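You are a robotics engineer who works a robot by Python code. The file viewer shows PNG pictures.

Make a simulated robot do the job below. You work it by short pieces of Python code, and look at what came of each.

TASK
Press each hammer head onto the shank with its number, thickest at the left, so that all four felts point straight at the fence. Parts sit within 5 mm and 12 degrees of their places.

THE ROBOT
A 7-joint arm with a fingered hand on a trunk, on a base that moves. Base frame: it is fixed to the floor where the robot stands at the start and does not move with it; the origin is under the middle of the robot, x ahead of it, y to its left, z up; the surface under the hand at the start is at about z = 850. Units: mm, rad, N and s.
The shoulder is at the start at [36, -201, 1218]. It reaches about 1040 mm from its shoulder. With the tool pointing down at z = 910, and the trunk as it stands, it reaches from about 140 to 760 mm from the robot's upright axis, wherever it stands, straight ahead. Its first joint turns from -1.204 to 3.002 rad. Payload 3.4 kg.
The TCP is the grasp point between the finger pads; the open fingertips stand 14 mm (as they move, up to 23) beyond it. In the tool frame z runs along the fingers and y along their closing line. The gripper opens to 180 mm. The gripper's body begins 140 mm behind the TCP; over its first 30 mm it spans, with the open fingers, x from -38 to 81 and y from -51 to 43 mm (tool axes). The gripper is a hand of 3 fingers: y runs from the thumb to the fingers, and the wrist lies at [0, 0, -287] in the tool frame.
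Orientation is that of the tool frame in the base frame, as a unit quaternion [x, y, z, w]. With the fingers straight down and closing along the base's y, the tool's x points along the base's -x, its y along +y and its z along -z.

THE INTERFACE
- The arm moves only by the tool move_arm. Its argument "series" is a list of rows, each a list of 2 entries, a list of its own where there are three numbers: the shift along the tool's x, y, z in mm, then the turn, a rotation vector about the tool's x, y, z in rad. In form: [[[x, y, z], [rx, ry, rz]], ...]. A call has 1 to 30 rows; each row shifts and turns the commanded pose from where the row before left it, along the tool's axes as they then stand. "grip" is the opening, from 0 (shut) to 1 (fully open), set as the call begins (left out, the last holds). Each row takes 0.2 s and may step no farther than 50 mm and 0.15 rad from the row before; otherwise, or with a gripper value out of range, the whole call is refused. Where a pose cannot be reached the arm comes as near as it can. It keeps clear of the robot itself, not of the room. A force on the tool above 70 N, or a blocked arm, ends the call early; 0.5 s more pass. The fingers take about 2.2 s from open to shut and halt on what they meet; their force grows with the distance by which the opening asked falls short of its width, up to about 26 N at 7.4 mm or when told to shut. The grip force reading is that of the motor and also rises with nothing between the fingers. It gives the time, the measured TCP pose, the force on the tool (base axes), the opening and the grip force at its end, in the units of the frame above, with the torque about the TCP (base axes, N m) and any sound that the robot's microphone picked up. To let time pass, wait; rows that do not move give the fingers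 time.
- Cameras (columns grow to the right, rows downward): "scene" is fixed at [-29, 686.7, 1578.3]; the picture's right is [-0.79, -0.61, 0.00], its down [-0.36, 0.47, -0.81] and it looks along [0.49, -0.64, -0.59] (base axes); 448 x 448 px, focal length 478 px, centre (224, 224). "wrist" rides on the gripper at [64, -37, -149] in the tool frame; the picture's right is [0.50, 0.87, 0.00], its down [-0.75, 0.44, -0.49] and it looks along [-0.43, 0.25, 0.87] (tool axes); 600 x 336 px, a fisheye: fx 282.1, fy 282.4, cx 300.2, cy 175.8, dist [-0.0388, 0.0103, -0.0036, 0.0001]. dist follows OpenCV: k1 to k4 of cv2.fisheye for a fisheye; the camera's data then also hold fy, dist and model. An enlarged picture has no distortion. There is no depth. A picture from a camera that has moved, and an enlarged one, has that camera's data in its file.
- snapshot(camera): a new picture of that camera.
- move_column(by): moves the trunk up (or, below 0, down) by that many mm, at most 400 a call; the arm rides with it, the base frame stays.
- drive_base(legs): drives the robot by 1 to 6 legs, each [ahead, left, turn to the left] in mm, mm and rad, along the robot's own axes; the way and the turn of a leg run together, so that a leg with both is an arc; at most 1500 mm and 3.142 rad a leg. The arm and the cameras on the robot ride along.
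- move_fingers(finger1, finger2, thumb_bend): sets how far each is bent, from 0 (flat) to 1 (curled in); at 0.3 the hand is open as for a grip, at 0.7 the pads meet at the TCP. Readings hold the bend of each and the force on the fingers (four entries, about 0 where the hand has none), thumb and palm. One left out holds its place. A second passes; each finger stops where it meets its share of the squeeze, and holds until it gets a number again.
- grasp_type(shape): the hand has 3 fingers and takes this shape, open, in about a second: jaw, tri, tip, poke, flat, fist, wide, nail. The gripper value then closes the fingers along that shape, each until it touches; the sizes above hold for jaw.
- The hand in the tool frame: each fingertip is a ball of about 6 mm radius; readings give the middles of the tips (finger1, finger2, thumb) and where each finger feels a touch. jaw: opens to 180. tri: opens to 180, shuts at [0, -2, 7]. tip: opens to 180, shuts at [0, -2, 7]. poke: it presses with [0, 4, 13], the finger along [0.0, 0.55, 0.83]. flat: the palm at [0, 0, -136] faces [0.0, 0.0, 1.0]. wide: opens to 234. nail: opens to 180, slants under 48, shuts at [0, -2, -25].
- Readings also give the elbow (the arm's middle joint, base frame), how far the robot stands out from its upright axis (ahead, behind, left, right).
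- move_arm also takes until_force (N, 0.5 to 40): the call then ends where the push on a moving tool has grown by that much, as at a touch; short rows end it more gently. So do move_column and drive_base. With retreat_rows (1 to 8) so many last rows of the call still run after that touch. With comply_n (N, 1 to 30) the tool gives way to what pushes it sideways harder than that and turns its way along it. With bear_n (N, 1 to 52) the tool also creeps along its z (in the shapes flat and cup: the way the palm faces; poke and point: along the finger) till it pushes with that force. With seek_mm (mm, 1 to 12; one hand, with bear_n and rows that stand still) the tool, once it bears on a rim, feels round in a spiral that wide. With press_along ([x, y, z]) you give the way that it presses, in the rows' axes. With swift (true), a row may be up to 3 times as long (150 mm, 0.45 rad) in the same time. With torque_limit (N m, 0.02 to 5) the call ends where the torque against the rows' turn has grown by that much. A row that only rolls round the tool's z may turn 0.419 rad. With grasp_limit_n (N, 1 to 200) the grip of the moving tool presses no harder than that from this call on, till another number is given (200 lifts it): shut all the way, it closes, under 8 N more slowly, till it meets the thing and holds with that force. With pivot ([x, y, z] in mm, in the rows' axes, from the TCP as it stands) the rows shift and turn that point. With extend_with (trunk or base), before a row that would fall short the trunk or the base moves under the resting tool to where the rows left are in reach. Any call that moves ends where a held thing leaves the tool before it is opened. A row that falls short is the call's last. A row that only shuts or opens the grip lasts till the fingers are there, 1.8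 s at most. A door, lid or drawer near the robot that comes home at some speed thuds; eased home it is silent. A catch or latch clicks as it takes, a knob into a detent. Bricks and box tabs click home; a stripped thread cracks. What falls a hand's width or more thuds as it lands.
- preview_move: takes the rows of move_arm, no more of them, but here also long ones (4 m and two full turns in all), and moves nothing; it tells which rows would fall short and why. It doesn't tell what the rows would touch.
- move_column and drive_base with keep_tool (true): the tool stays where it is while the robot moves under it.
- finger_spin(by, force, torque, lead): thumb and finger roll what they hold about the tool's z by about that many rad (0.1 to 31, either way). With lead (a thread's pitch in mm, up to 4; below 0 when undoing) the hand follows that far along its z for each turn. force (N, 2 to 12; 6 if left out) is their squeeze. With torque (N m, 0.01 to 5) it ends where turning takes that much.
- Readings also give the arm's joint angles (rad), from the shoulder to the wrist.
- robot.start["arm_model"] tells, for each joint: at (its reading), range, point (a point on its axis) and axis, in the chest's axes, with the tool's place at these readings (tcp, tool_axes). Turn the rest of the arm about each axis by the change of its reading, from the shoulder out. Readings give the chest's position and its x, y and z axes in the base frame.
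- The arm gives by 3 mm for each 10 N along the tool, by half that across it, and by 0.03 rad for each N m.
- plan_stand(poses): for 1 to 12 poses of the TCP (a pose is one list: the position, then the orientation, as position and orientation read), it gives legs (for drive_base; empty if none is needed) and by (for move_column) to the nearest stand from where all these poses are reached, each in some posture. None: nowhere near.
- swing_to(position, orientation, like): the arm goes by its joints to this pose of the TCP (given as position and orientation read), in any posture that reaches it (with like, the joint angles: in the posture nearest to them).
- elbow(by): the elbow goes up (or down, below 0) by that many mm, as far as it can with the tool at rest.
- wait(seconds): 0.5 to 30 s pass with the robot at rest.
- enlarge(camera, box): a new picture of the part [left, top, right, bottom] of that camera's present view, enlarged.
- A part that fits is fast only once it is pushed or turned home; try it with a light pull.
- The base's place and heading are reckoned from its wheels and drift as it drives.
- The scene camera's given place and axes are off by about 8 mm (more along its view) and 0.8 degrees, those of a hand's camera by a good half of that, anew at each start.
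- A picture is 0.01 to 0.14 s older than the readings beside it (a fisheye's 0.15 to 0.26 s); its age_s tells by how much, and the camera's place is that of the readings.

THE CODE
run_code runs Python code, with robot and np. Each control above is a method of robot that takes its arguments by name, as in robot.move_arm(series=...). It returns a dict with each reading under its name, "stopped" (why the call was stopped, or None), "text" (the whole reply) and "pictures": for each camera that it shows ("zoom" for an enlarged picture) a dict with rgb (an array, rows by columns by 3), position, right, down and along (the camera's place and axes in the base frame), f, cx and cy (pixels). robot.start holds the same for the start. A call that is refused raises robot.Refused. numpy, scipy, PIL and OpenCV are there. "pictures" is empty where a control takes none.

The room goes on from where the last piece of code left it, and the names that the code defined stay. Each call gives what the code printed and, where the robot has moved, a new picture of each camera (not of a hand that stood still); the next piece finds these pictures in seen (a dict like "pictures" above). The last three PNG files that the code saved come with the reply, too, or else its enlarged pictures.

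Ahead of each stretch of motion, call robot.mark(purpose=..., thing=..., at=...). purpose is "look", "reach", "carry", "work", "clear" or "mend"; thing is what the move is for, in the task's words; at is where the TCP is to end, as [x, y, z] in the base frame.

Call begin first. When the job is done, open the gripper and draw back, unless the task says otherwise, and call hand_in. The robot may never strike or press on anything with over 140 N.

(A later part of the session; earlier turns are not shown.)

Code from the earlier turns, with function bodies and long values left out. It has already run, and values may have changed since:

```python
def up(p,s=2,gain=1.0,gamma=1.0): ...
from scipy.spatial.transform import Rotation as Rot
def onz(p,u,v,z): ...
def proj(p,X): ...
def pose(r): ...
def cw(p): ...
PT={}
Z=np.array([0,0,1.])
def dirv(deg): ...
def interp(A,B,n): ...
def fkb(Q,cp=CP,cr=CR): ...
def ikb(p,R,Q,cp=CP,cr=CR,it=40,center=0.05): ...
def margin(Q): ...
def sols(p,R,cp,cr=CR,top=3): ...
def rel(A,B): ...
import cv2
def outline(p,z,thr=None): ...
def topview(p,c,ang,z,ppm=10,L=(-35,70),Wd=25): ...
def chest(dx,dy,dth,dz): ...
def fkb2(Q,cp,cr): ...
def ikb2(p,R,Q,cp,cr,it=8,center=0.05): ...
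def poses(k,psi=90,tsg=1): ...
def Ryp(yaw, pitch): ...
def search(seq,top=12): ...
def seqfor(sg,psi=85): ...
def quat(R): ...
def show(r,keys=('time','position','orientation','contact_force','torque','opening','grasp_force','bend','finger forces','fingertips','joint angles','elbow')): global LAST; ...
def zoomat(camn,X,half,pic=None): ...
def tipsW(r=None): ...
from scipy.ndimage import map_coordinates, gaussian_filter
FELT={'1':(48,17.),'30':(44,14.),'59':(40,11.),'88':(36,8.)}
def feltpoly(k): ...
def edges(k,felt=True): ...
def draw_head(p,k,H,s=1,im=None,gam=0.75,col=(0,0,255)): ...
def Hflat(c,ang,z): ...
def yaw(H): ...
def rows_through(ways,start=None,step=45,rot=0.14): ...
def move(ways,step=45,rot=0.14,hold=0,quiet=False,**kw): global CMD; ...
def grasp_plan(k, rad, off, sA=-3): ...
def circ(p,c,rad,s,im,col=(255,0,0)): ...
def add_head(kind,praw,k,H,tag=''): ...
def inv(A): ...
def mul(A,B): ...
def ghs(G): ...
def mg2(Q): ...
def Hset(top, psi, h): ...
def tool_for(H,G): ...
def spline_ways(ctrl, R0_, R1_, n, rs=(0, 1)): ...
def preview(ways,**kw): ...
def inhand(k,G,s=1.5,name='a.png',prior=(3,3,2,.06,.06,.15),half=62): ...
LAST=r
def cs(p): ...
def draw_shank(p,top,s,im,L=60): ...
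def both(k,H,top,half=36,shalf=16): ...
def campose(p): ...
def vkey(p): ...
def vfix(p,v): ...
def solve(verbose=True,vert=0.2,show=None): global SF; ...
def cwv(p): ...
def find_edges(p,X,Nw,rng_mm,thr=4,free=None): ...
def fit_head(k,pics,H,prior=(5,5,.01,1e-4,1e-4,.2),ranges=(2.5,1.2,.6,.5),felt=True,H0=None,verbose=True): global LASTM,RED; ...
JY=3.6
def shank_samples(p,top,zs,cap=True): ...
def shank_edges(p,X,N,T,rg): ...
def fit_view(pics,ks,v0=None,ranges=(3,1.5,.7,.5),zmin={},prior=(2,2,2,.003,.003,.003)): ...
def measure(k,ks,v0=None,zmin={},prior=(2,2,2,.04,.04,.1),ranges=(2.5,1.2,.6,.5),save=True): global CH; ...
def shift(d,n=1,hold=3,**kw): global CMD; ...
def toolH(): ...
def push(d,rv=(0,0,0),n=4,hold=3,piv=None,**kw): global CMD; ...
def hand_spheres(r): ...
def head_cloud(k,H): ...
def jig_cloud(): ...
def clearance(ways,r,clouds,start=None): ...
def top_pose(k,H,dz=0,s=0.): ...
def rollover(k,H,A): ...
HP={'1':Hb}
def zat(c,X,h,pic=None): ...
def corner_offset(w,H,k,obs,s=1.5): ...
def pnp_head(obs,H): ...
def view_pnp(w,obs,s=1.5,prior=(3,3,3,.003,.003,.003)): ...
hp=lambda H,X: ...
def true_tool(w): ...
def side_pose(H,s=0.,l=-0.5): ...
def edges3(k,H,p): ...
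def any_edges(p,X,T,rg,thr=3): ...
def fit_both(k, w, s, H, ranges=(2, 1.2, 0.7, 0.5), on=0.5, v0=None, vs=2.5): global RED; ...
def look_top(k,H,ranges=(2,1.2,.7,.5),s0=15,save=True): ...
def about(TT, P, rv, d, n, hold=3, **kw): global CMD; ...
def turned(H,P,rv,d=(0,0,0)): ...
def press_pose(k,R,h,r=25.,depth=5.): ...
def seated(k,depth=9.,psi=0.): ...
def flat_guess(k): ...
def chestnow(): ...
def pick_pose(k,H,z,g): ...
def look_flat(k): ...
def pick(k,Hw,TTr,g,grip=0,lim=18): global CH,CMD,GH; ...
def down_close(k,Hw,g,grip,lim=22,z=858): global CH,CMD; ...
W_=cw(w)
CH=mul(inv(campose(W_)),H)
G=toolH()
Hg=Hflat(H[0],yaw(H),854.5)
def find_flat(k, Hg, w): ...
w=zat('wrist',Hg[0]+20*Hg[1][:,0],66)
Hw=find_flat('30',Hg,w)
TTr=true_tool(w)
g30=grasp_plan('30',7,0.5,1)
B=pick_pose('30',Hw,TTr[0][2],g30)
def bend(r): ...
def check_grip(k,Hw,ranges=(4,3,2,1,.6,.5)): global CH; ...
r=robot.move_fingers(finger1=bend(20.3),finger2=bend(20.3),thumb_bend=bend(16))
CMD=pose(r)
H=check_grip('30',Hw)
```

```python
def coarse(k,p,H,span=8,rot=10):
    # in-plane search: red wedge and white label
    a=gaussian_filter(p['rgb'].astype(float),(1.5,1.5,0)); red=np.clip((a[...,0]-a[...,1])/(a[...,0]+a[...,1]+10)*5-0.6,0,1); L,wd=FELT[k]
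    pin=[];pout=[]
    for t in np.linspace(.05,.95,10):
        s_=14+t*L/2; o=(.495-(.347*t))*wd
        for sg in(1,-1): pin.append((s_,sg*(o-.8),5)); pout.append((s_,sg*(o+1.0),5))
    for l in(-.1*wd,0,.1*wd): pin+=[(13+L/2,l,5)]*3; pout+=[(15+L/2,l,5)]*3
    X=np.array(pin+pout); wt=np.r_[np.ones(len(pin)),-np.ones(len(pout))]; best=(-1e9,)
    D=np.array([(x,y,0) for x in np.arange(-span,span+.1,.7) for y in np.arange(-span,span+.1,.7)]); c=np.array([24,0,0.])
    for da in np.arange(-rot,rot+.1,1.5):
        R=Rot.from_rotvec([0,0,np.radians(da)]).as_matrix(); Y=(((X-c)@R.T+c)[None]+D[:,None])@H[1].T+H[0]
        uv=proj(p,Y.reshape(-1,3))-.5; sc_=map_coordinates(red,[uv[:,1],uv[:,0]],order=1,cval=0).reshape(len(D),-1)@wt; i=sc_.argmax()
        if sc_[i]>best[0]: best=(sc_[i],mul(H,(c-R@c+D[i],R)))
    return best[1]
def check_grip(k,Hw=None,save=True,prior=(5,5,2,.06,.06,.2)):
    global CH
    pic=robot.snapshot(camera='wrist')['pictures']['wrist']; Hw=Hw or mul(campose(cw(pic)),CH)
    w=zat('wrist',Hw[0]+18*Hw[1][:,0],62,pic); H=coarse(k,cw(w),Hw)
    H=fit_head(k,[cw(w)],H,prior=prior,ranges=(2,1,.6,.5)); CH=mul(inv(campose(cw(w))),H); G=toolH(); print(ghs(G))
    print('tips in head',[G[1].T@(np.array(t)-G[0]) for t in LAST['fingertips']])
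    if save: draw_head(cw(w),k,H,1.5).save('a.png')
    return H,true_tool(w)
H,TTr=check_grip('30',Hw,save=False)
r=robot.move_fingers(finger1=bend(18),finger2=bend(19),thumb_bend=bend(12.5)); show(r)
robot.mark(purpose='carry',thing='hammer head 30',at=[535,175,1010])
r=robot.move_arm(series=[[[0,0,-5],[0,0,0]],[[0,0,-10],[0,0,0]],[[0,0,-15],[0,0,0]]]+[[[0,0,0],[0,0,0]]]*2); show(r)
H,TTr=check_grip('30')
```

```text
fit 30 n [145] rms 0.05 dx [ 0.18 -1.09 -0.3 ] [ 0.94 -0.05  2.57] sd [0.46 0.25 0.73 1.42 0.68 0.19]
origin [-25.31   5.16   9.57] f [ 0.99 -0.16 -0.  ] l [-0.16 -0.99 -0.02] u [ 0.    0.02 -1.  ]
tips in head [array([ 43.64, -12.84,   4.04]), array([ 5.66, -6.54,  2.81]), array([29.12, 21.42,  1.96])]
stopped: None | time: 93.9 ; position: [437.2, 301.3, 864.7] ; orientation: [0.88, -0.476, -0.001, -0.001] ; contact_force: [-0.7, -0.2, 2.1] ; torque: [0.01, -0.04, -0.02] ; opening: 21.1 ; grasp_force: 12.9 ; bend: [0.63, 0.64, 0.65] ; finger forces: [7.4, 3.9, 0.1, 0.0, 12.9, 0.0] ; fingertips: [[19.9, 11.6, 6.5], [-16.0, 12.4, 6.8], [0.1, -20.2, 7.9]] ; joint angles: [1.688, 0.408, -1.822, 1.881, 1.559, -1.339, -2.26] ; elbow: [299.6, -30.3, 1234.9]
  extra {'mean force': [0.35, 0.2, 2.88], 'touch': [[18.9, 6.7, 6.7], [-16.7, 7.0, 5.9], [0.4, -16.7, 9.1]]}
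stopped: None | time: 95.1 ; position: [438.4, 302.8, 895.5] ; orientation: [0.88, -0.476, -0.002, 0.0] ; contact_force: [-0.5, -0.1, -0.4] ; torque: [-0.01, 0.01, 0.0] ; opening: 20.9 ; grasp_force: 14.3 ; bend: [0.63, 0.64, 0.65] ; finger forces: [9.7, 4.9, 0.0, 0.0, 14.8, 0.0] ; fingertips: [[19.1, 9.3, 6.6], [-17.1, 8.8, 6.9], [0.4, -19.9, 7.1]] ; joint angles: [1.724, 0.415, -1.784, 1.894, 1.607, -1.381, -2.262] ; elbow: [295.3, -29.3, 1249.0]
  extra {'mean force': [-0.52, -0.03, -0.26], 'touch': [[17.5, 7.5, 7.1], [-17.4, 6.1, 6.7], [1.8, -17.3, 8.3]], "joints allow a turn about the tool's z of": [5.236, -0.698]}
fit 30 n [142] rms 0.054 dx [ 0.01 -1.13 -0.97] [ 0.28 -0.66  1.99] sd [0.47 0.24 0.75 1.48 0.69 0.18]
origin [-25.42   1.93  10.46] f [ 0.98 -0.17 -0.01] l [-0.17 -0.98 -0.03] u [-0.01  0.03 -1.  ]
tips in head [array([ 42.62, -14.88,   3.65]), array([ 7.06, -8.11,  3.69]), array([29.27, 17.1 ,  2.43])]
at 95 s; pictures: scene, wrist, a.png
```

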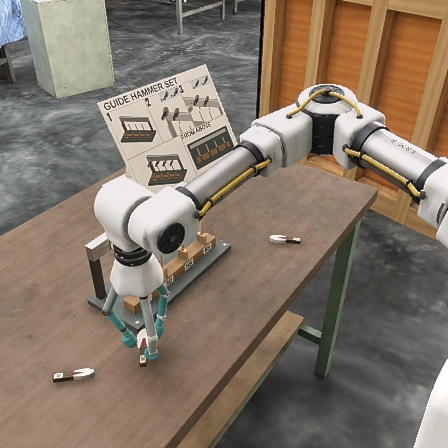

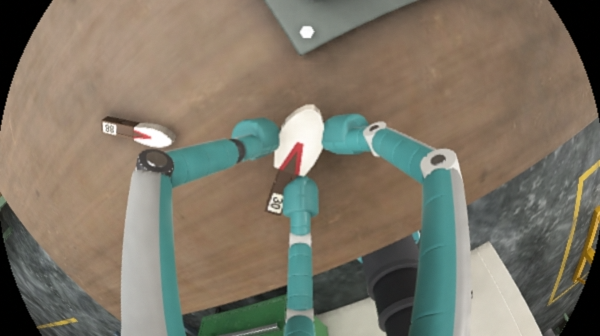

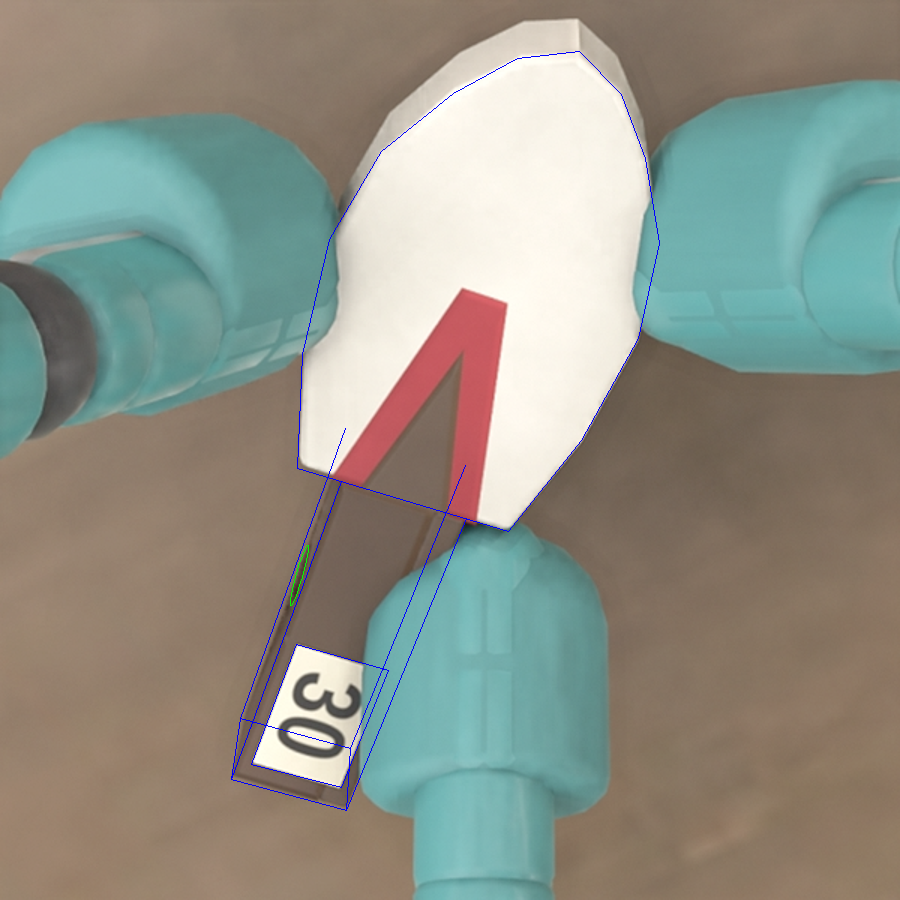

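```python
from math import comb
def held_spheres(k,G):
    L,w=FELT[k]; S=[(s,0,7.5) for s in(-17,-8,0,8)]+[(14+L*t,0,w*q+1) for t,q in((.25,.9),(.5,1),(.72,.75),(.88,.42))]
    return np.array([[*(G[0]+G[1]@np.array([s,l,0])),r] for s,l,r in S])
def clearance2(ways,k,G,r,clouds,start):
    global hand_spheres
    hs=hand_spheres; ex=held_spheres(k,G); hand_spheres=lambda r: np.r_[hs(r),ex]
    try: clearance(ways,r,clouds,start)
    finally: hand_spheres=hs
def carry_ways(A,y0,k,G,ctrl,h=14,psi=90,n=28,pr=(.35,1),yr=(.03,.92)):
    Ts=tool_for(Hset(PT['sh'+k],psi,h),G); y1=JY+psi
    C=np.array([A[0]]+[np.array(c,float) for c in ctrl]+[Ts[0]+np.array([-8,0,22]),Ts[0]]); m=len(C)-1
    e0=Rot.from_matrix(Ryp(y0,0).T@A[1]).as_rotvec(); e1=Rot.from_matrix(Ryp(y1,90).T@Ts[1]).as_rotvec(); out=[]
    for t in np.linspace(0,1,n+1)[1:]:
        p=sum(comb(m,i)*t**i*(1-t)**(m-i)*C[i] for i in range(m+1)); a=np.clip((t-yr[0])/(yr[1]-yr[0]),0,1); b=np.clip((t-pr[0])/(pr[1]-pr[0]),0,1)
        out.append((p,Ryp(y0+(y1-y0)*a,90*b)@Rot.from_rotvec(e0*(1-t)+e1*t).as_matrix()))
    return out
def simq(ways):
    q=np.array(LAST['joint angles'])[None]; cp,cr=chestnow(); o=[]
    for P in ways:
        q,err,pts=ikb(P[0],P[1],q,cp,cr,it=8); o.append(np.r_[q[0],pts[0,3],err])
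    print(np.array(o)[::3].round(2))
def placed(): return np.concatenate([head_cloud(k,H) for k,H in HP.items()])
CMD=TTr; GH=toolH(); y0=yaw(CMD)%360
ways=carry_ways(CMD,y0,'30',GH,[(430,300,1010),(440,230,1080)],n=30,pr=(.15,.97),yr=(0,.97))
print(len(rows_through(ways,rot=.149))); clearance2(ways,'30',GH,22,{'heads':placed(),'jig':jig_cloud()},CMD); simq(ways)
r=preview(ways,rot=.149) if len(rows_through(ways,rot=.149))<=30 else None
```

```text
30
heads [53, 63, 75, 72, 63, 53, 44, 38, 34, 33, 34, 37, 40, 41, 40, 34, 31, 31, 31, 30, 27, 23, 19, 17, 16, 16, 17, 16, 15, 14]
jig [63, 67, 67, 67, 68, 67, 60, 54, 52, 51, 52, 55, 59, 60, 53, 45, 40, 37, 37, 38, 40, 39, 34, 30, 27, 24, 21, 18, 15, 12]
table [24, 38, 53, 66, 79, 90, 101, 111, 120, 128, 134, 139, 143, 147, 149, 151, 152, 153, 151, 150, 147, 144, 141, 138, 132, 123, 115, 107, 98, 93]
[[   1.75    0.43   -1.77    1.9     1.63   -1.39   -2.14  298.08  -33.94 1259.88    0.  ]
 [   1.83    0.45   -1.76    1.91    1.72   -1.41   -1.77  291.2   -40.39 1289.38    0.  ]
 [   1.88    0.45   -1.74    1.75    1.95   -1.47   -1.55  287.05  -41.77 1305.91    0.  ]
 [   1.87    0.53   -1.71    1.63    2.14   -1.48   -1.34  275.36  -69.27 1303.38    0.  ]
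 [   1.83    0.69   -1.64    1.64    2.24   -1.38   -1.1   248.19 -122.19 1283.32    0.  ]
 [   1.74    0.9    -1.57    1.78    2.24   -1.15   -0.84  198.73 -184.13 1253.17    0.  ]
 [   1.65    1.12   -1.55    2.01    2.11   -0.78   -0.54  133.07 -234.52 1227.85    0.  ]
 [   1.55    1.28   -1.73    2.27    1.22   -0.28    0.33   77.76 -261.14 1206.51    0.  ]
 [   0.68    1.17   -1.09    2.25   -0.19   -0.46    1.47   51.3  -245.83 1087.86    0.  ]
 [   0.44    0.86   -0.99    2.18   -0.71   -0.89    1.65   54.81 -175.85  975.63    0.  ]]
30 rows: every row is in reach
fingertips at the last pose, as now bent (base frame): [[539.0, 191.0, 1026.0], [540.0, 156.0, 1020.0], [541.0, 178.0, 994.0]]
at 95 s; pictures: scene, wrist
```

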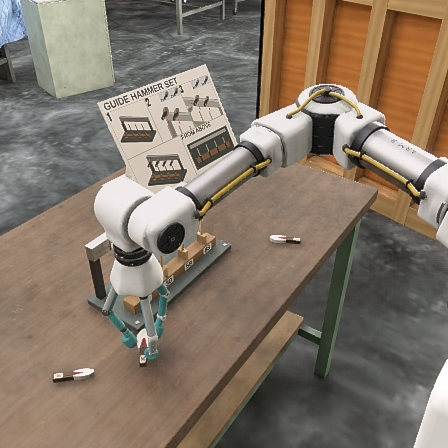

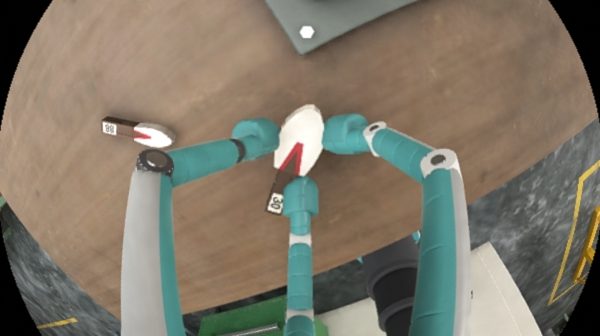

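```python
ways=carry_ways(CMD,y0,'30',GH,[(425,300,1020),(440,225,1090)],h=20,n=27,pr=(.48,.97),yr=(0,.74))
rows=rows_through(ways,rot=.3); print(len(rows),max(np.linalg.norm(r_[1]) for r_ in rows)); clearance2(ways,'30',GH,22,{'heads':placed(),'jig':jig_cloud()},CMD); simq(ways)
r=preview(ways,rot=.3)
```

```text
27 0.22422802170134115
heads [54, 66, 72, 61, 54, 50, 49, 50, 51, 54, 44, 35, 33, 33, 35, 39, 40, 37, 31, 28, 24, 20, 19, 19, 19, 20, 17]
jig [63, 66, 66, 67, 70, 68, 67, 69, 71, 70, 59, 51, 46, 46, 46, 50, 54, 50, 45, 39, 36, 33, 30, 26, 21, 17, 16]
table [24, 42, 59, 75, 89, 103, 115, 126, 136, 145, 152, 158, 164, 167, 170, 170, 168, 164, 161, 157, 151, 146, 140, 132, 119, 107, 99]
[[   1.75    0.43   -1.77    1.9     1.64   -1.39   -2.08  297.67  -34.49 1261.8     0.  ]
 [   1.85    0.45   -1.76    1.92    1.74   -1.42   -1.54  288.66  -42.84 1297.06    0.  ]
 [   1.95    0.48   -1.77    1.91    1.83   -1.42   -1.02  276.05  -53.36 1327.76    0.  ]
 [   2.02    0.51   -1.8     1.89    1.89   -1.43   -0.51  263.24  -63.87 1349.87    0.  ]
 [   2.07    0.54   -1.83    1.86    1.92   -1.43   -0.01  252.99  -73.54 1362.25    0.  ]
 [   2.04    0.83   -1.83    2.13    1.65   -1.14    0.61  197.91 -165.32 1329.28    0.  ]
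 [   1.88    0.93   -1.87    2.41    0.86   -1.21    1.55  186.08 -191.76 1276.82    0.  ]
 [   1.6     0.9    -1.93    2.43    0.15   -1.42    1.89  198.27 -185.82 1203.01    0.  ]
 [   1.26    0.91   -1.9     2.25   -0.51   -1.4     2.02  177.17 -187.07 1120.07    0.  ]]
27 rows: every row is in reach
fingertips at the last pose, as now bent (base frame): [[538.0, 191.0, 1033.0], [540.0, 156.0, 1027.0], [541.0, 178.0, 1000.0]]
at 95 s; pictures: scene, wrist
```

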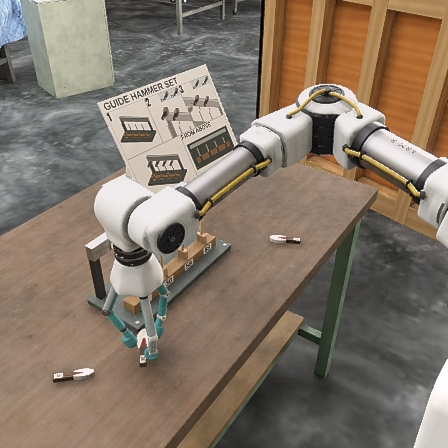

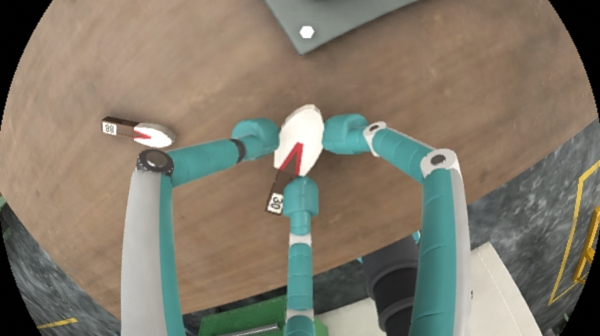

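```python
r=move(ways,rot=.3,hold=3,swift=True)
H,TTr=check_grip('30',save=False)
Hb=measure('30',['30','59','88'],ranges=(3,2,1.2,.6,.5))
```

```text
stopped: None | time: 101.2 ; position: [531.4, 174.5, 1018.8] ; orientation: [0.522, 0.461, 0.561, 0.447] ; contact_force: [-1.3, 0.1, 0.1] ; torque: [0.01, 0.01, 0.0] ; opening: 20.8 ; grasp_force: 14.2 ; bend: [0.63, 0.64, 0.65] ; finger forces: [9.6, 4.6, 0.2, 0.0, 14.6, 0.0] ; fingertips: [[19.1, 9.3, 6.6], [-17.1, 8.8, 6.9], [0.4, -19.9, 7.1]] ; joint angles: [1.403, 0.827, -2.154, 2.15, -0.67, -1.501, 2.248] ; elbow: [202.1, -168.3, 1144.1]
  extra {'mean force': [0.25, 0.09, 0.35], 'touch': [[18.2, 6.9, 8.1], [-17.3, 5.8, 7.3], [0.9, -17.2, 7.9]], "joints allow a turn about the tool's z of": [2.618, -5.411]}
fit 30 n [143] rms 0.069 dx [-0.61 -1.06 -1.83] [ 0.17 -0.03  1.4 ] sd [0.53 0.26 0.79 1.58 0.65 0.17]
origin [-27.09   1.75  12.31] f [ 0.99 -0.15 -0.01] l [-0.15 -0.99 -0.03] u [-0.01  0.03 -1.  ]
tips in head [array([ 44.55, -14.42,   5.5 ]), array([ 8.86, -8.34,  5.54]), array([30.58, 17.29,  4.19])]
view [-1.42  0.8   0.01] [-0.05 -0.02 -0.03] [('30', 21, 5), ('59', 65, 5), ('88', 53, 4)] rms 0.071 sd [0.71 0.16 0.46]
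fit 30 n [149] rms 0.069 dx [-0.27 -0.09 -0.41] [-0.17  0.32 -0.06] sd [0.47 0.22 0.7  1.35 0.61 0.16]
fit 30 n [141, 54] rms 0.085 dx [0.71 0.13 1.07] [-0.73 -0.55  0.14] sd [0.11 0.11 0.13 0.96 0.2  0.12]
mouth-top [ 1.39 -0.84 18.05] axis [-0.    0.02 -1.  ] yaw 89.8
mouth-top [-0.09  0.04 17.84] axis [ 0.01  0.02 -1.  ] yaw 90.7
at 101 s; pictures: scene, wrist, a.png, b.png
```

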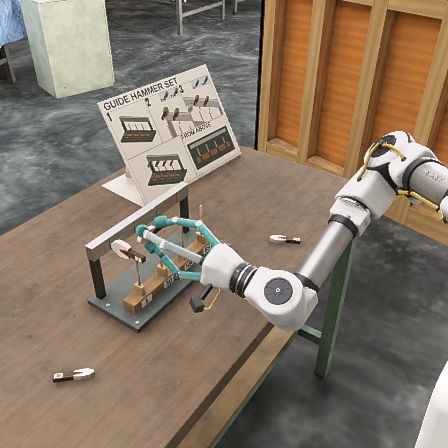

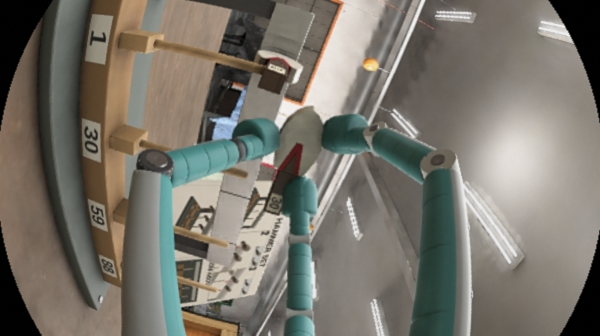

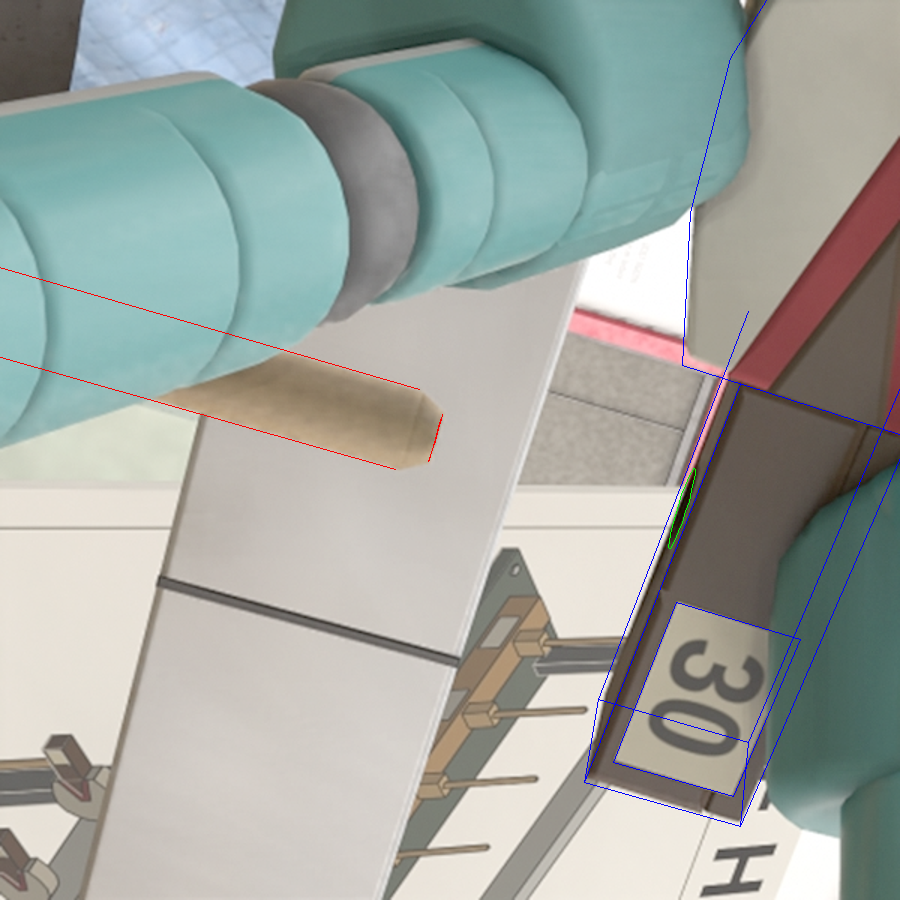

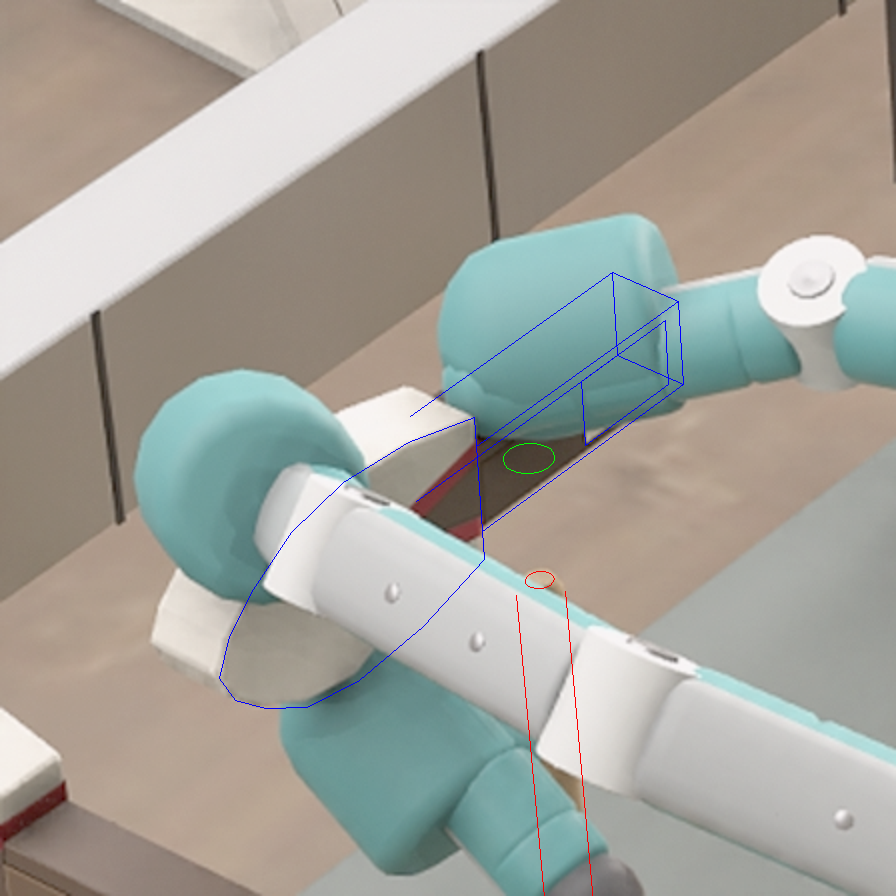

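```python
CMD=pose(LAST)
shift([0,0,-15],2)
Hb=measure('30',['30','1','59','88'],zmin={'1':25})
```

```text
stopped: None | time: 102.3 ; position: [532.1, 172.1, 1004.9] ; contact_force: [-0.5, -1.0, -0.3] ; torque: [-0.03, 0.0, 0.0] ; opening: 20.8 ; grasp_force: 14.5 ; finger forces: [9.9, 4.6, 0.0, 0.0, 14.5, 0.0] ; fingertips: [[19.1, 9.3, 6.6], [-17.1, 8.8, 6.9], [0.4, -19.9, 7.1]]
  extra {'mean force': [-0.04, 0.02, -0.49], 'touch': [[18.6, 6.9, 7.4], [-18.8, 5.4, 8.3], [0.2, -16.9, 8.7]], "joints allow a turn about the tool's z of": [2.618, -5.411]}
view [-1.49  1.43 -0.74] [0.07 0.08 0.02] [('30', 37, 5), ('1', 21, 0), ('59', 66, 5), ('88', 73, 5)] rms 0.068 sd [0.29 0.13 0.44]
fit 30 n [146] rms 0.072 dx [-0.61 -0.09 -0.91] [ 0.62  0.51 -0.15] sd [0.49 0.21 0.72 1.37 0.62 0.16]
fit 30 n [140, 55] rms 0.077 dx [-0.64 -0.19 -0.95] [-0.43  0.51 -0.11] sd [0.11 0.1  0.12 0.87 0.18 0.12]
mouth-top [ 1.49 -1.21  3.09] axis [ 0.    0.02 -1.  ] yaw 90.1
mouth-top [ 1.64 -1.24  3.19] axis [ 0.02  0.02 -1.  ] yaw 90.1
at 102 s; pictures: scene, wrist, a.png, b.png
```

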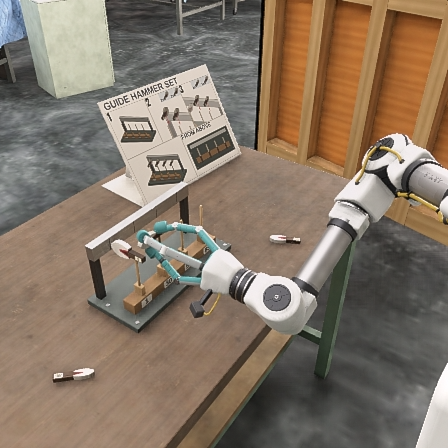

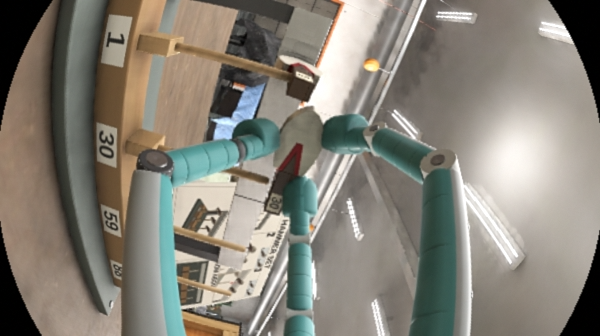

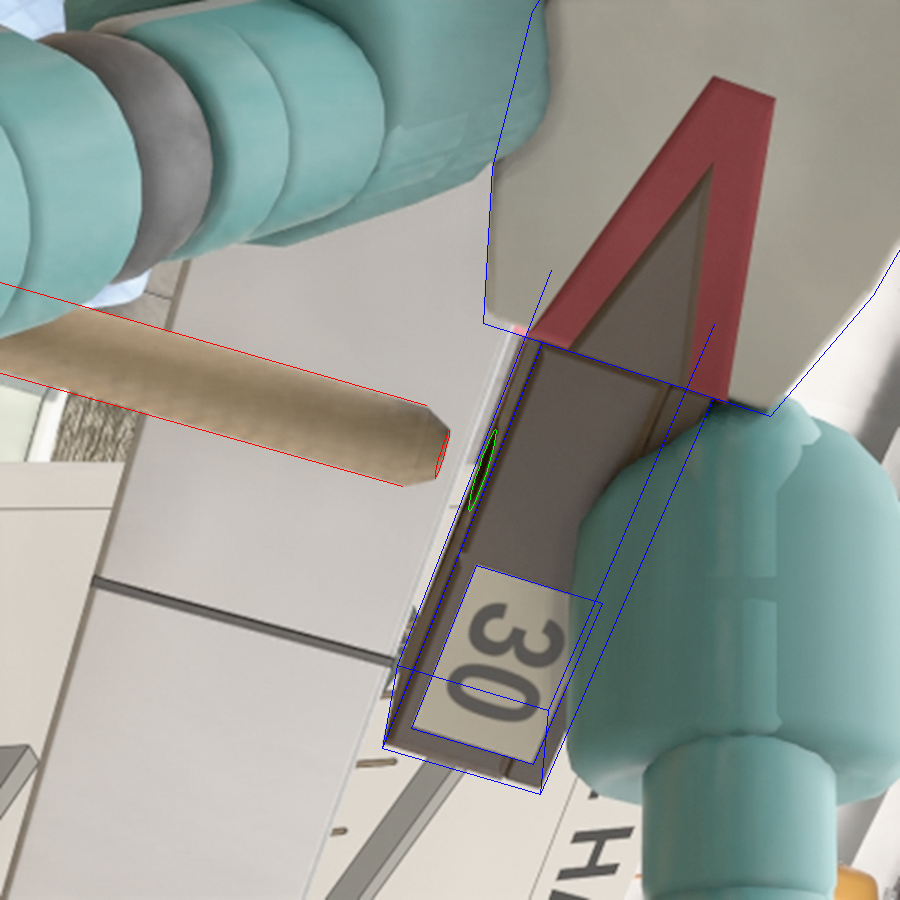

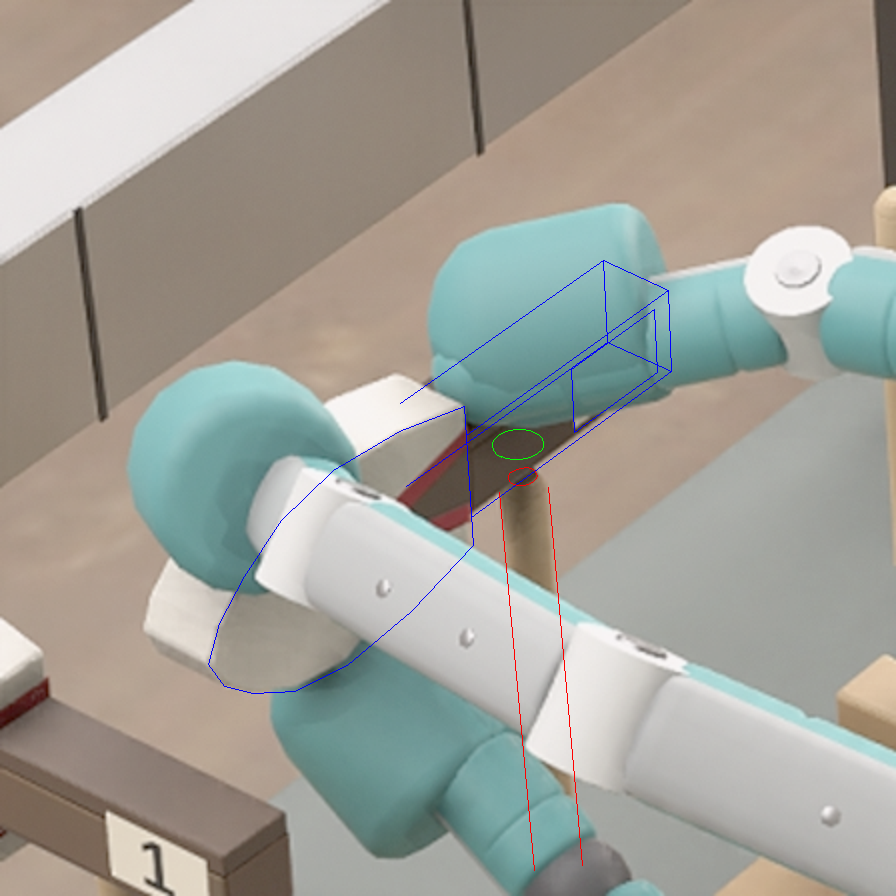

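```python
robot.mark(purpose='work',thing='hammer head 30',at=[531,173,994])
t=lambda d:[list(map(float,CMD[1].T@np.array(d,float))),[0,0,0]]
r=robot.move_arm(series=[t([-1.3,1.1,-0.8]),t([0,0,-0.8])]+[t([0,0,-1.2])]*7+[t([0,0,0])]*2,until_force=5); show(r)
CMD=(np.array(r['position']),CMD[1])
Hb=measure('30',['30','1','59','88'],zmin={'1':25,'30':12},ranges=(3,2,1.2,.6,.5)); print(ghs(toolH()))
```

```text
stopped: None | time: 105.0 ; position: [530.8, 175.2, 995.1] ; orientation: [0.522, 0.46, 0.561, 0.449] ; contact_force: [-1.2, -1.6, 3.6] ; torque: [-0.13, -0.04, -0.05] ; opening: 20.6 ; grasp_force: 16.4 ; bend: [0.63, 0.63, 0.67] ; finger forces: [10.1, 8.2, 0.0, 0.0, 14.3, 0.0] ; fingertips: [[16.9, 15.1, 10.1], [-18.1, 12.9, 8.0], [0.4, -17.1, 9.5]] ; joint angles: [1.356, 0.799, -2.164, 2.091, -0.705, -1.506, 2.283] ; elbow: [206.5, -161.9, 1130.9]
  extra {'mean force': [-0.16, -1.5, 2.72], 'touch': [[15.7, 11.2, 10.9], [-18.7, 8.7, 8.4], [0.8, -14.0, 9.2]], "joints allow a turn about the tool's z of": [2.618, -5.411]}
view [ 0.71  0.91 -1.93] [ 0.   -0.   -0.05] [('30', 26, 0), ('1', 21, 0), ('59', 70, 5), ('88', 74, 5)] rms 0.074 sd [0.3  0.13 0.64]
fit 30 n [139] rms 0.073 dx [-1.05 -3.12  1.65] [ 0.97  2.59 -1.29] sd [0.51 0.23 0.74 1.43 0.7  0.19]
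fit 30 n [139, 52] rms 0.075 dx [-1.42 -3.28  1.1 ] [ 0.27  3.09 -1.37] sd [0.09 0.08 0.09 0.72 0.23 0.11]
mouth-top [-0.95  0.14 -2.47] axis [ 0.    0.04 -1.  ] yaw 87.6
mouth-top [-0.31 -0.19 -2.3 ] axis [ 0.01  0.04 -1.  ] yaw 87.1
origin [-27.91   5.29  11.15] f [ 0.99 -0.13  0.04] l [-0.13 -0.99 -0.02] u [ 0.04  0.01 -1.  ]
at 105 s; pictures: scene, wrist, a.png, b.png
```

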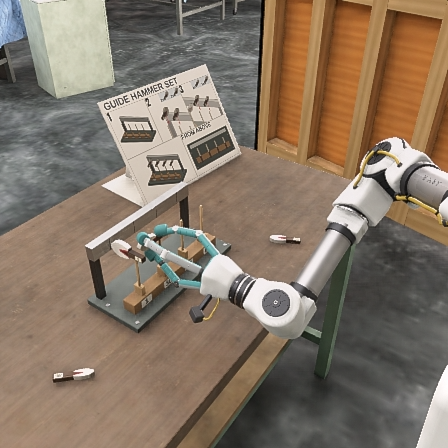

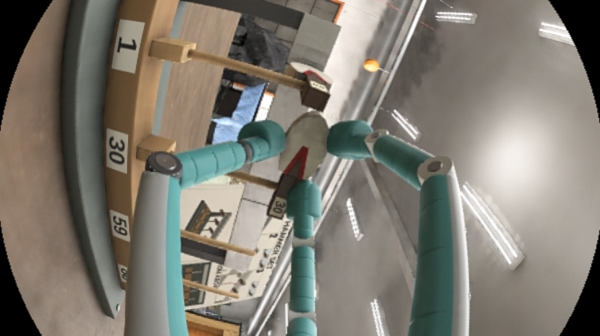

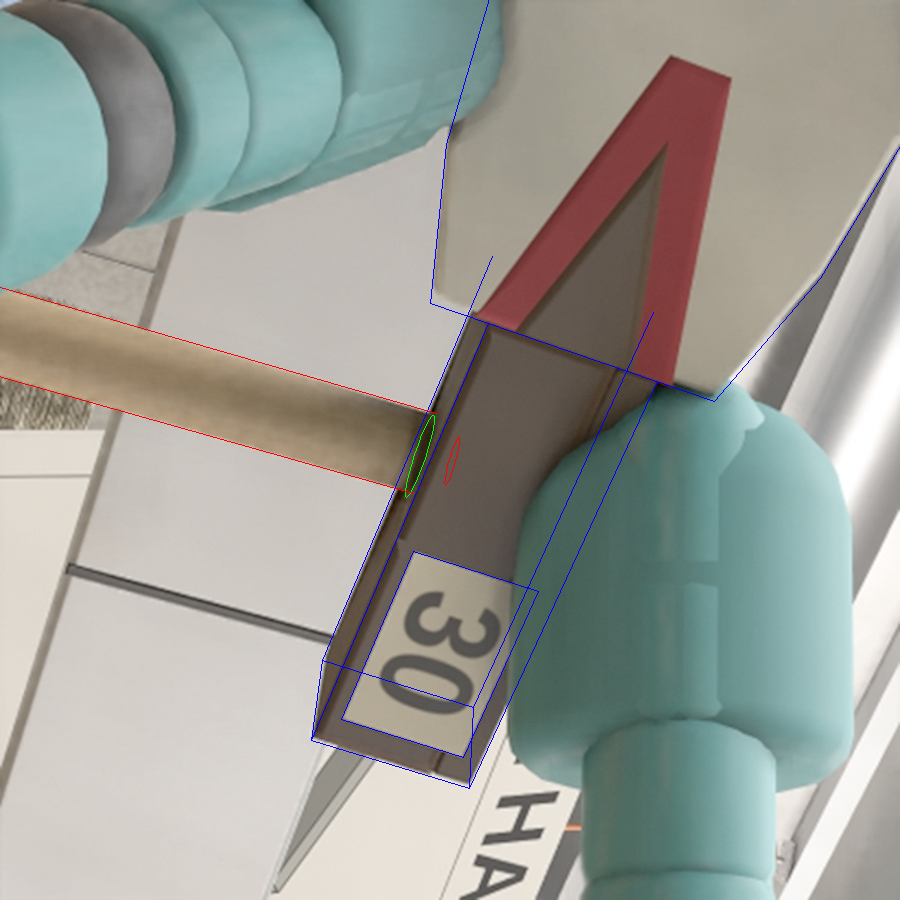

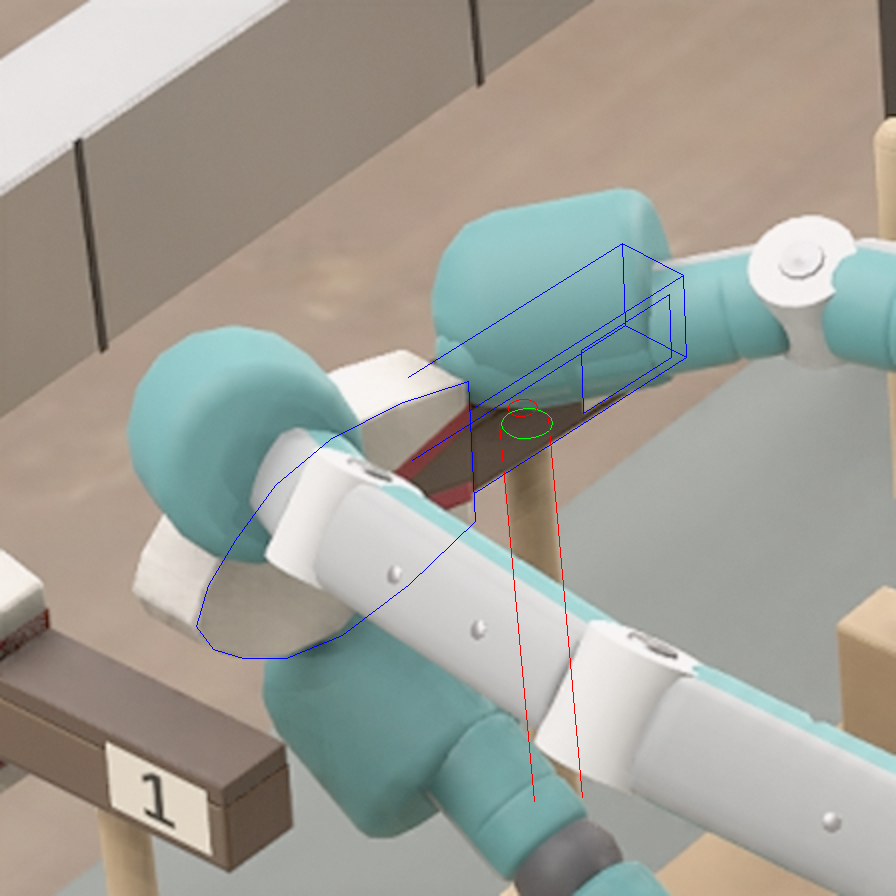

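```python
push([0,-1.2,-7],[0.02,0,0],n=5,until_force=5)
Hb=measure('30',['30','1','59','88'],zmin={'1':25,'30':14},ranges=(3,2,1.2,.6,.5)); print(ghs(toolH()))
```

```text
stopped: None | time: 106.8 ; position: [532.1, 172.0, 990.6] ; contact_force: [1.0, -2.2, 7.1] ; torque: [-0.19, -0.09, 0.01] ; grasp_force: 18.8 ; finger forces: [11.5, 11.1, 0.0, 0.1, 15.7, 0.1] ; fingertips: [[21.8, 9.0, 7.3], [-14.8, 14.7, 6.7], [0.2, -18.0, 8.4]]
  extra {'mean force': [0.36, -1.61, 7.31], 'touch': [[19.8, 6.6, 7.6], [-14.8, 11.3, 7.4], [0.5, -15.0, 7.7]], "joints allow a turn about the tool's z of": [2.443, -5.585]}
view [-0.36  0.49  0.22] [-0.05  0.01 -0.  ] [('30', 21, 0), ('1', 17, 0), ('59', 67, 5), ('88', 76, 5)] rms 0.075 sd [0.31 0.14 0.6 ]
fit 30 n [37] rms 0.112 dx [ 1.61  1.04 -0.94] [ 0.16 -0.1  -0.98] sd [0.69 0.33 1.14 1.94 1.18 0.38]
fit 30 n [39, 30] rms 0.14 dx [ 2.15  1.21 -0.05] [-1.45 -1.02 -0.  ] sd [0.16 0.14 0.24 0.82 0.52 0.3 ]
mouth-top [ 1.28 -0.15 -7.84] axis [ 0.01  0.08 -1.  ] yaw 87.1
mouth-top [ 0.57  0.29 -8.01] axis [ 0.04  0.06 -1.  ] yaw 88.0
origin [-25.95   3.81  11.27] f [ 0.99 -0.13  0.02] l [-0.13 -0.99  0.01] u [ 0.02 -0.01 -1.  ]
at 107 s; pictures: scene, wrist, a.png, b.png
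```

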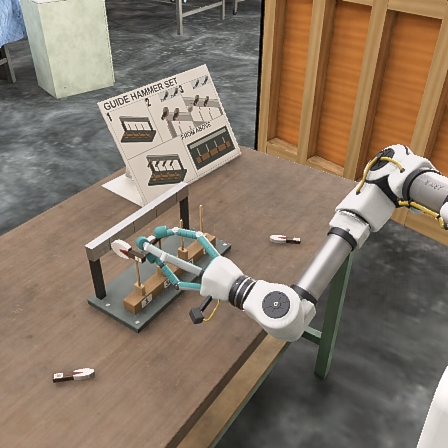

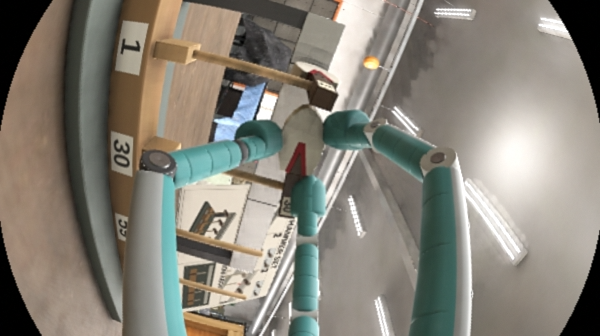

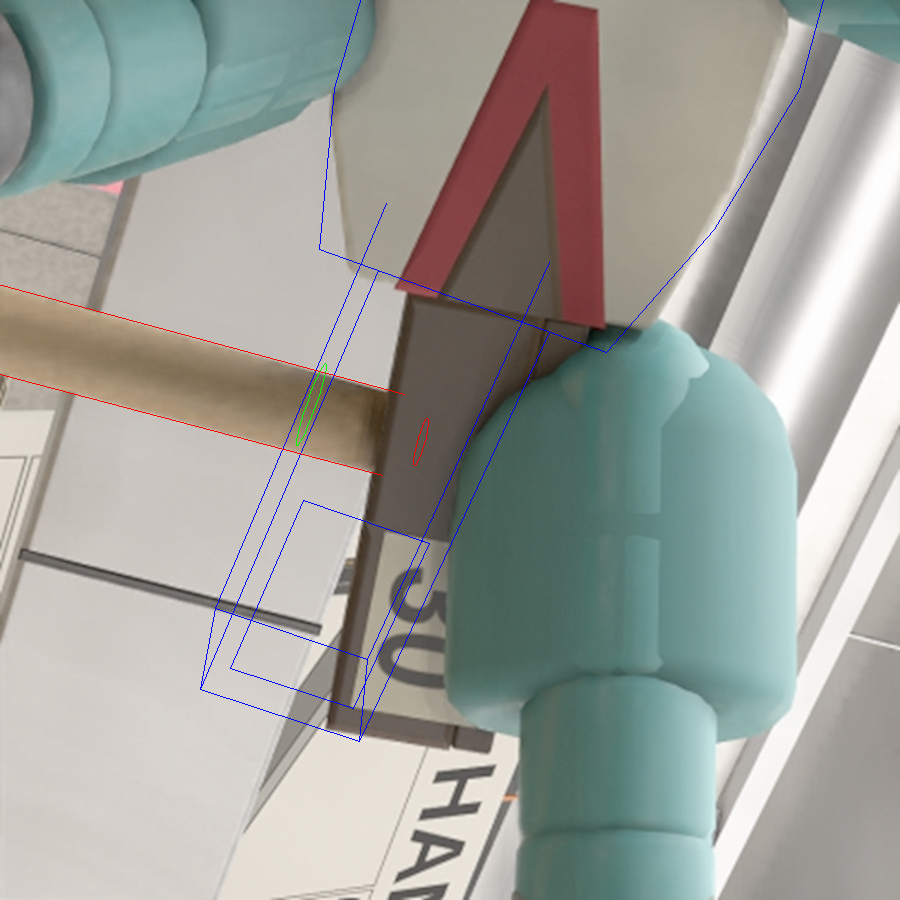

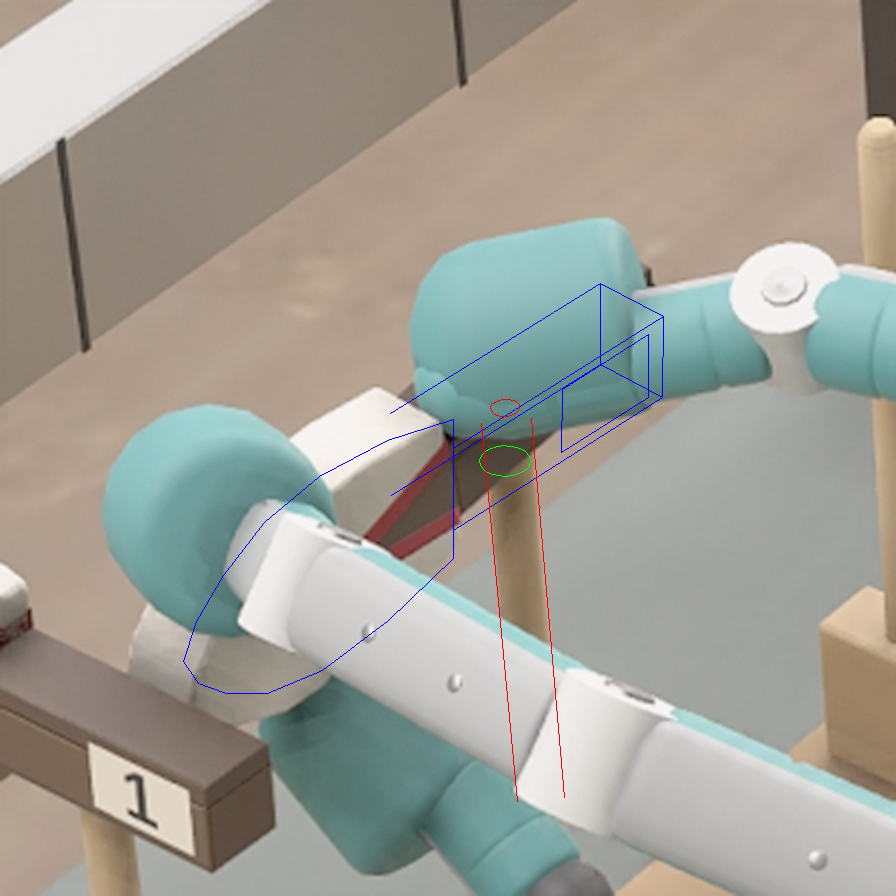

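```python
def remeasure(k,ks,zmin,**kw):
    global CH
    pic=robot.snapshot(camera='wrist')['pictures']['wrist']; H=mul(campose(cw(pic)),CH)
    w=zat('wrist',H[0]+18*H[1][:,0],62,pic); H=coarse(k,cw(w),H,span=7,rot=14); CH=mul(inv(campose(cw(w))),H)
    Hb=measure(k,ks,zmin=zmin,ranges=(2,1.2,.6,.5),prior=(2,2,2,.05,.06,.1),**kw); print(ghs(toolH())); return Hb
Hb=remeasure('30',['30','1','59','88'],{'1':25,'30':14})
```

```text
view [-0.35  0.48  0.21] [-0.05  0.   -0.  ] [('30', 21, 0), ('1', 17, 0), ('59', 67, 5), ('88', 76, 5)] rms 0.075 sd [0.31 0.14 0.61]
fit 30 n [134] rms 0.065 dx [ 0.41 -1.   -0.68] [0.66 0.63 2.62] sd [0.43 0.19 0.69 1.72 0.66 0.15]
fit 30 n [129, 21] rms 0.079 dx [ 0.93 -0.93  0.16] [ 0.65 -0.17  2.72] sd [0.13 0.1  0.2  0.96 0.2  0.13]
mouth-top [ 0.98 -1.05 -2.77] axis [ 0.04 -0.13 -0.99] yaw 86.9
mouth-top [ 0.13 -0.57 -2.93] axis [ 0.04 -0.14 -0.99] yaw 87.7
origin [-24.67   8.7   11.07] f [ 0.95 -0.32  0.02] l [-0.32 -0.95 -0.01] u [ 0.02 -0.   -1.  ]
at 107 s; pictures: a.png, b.png
```

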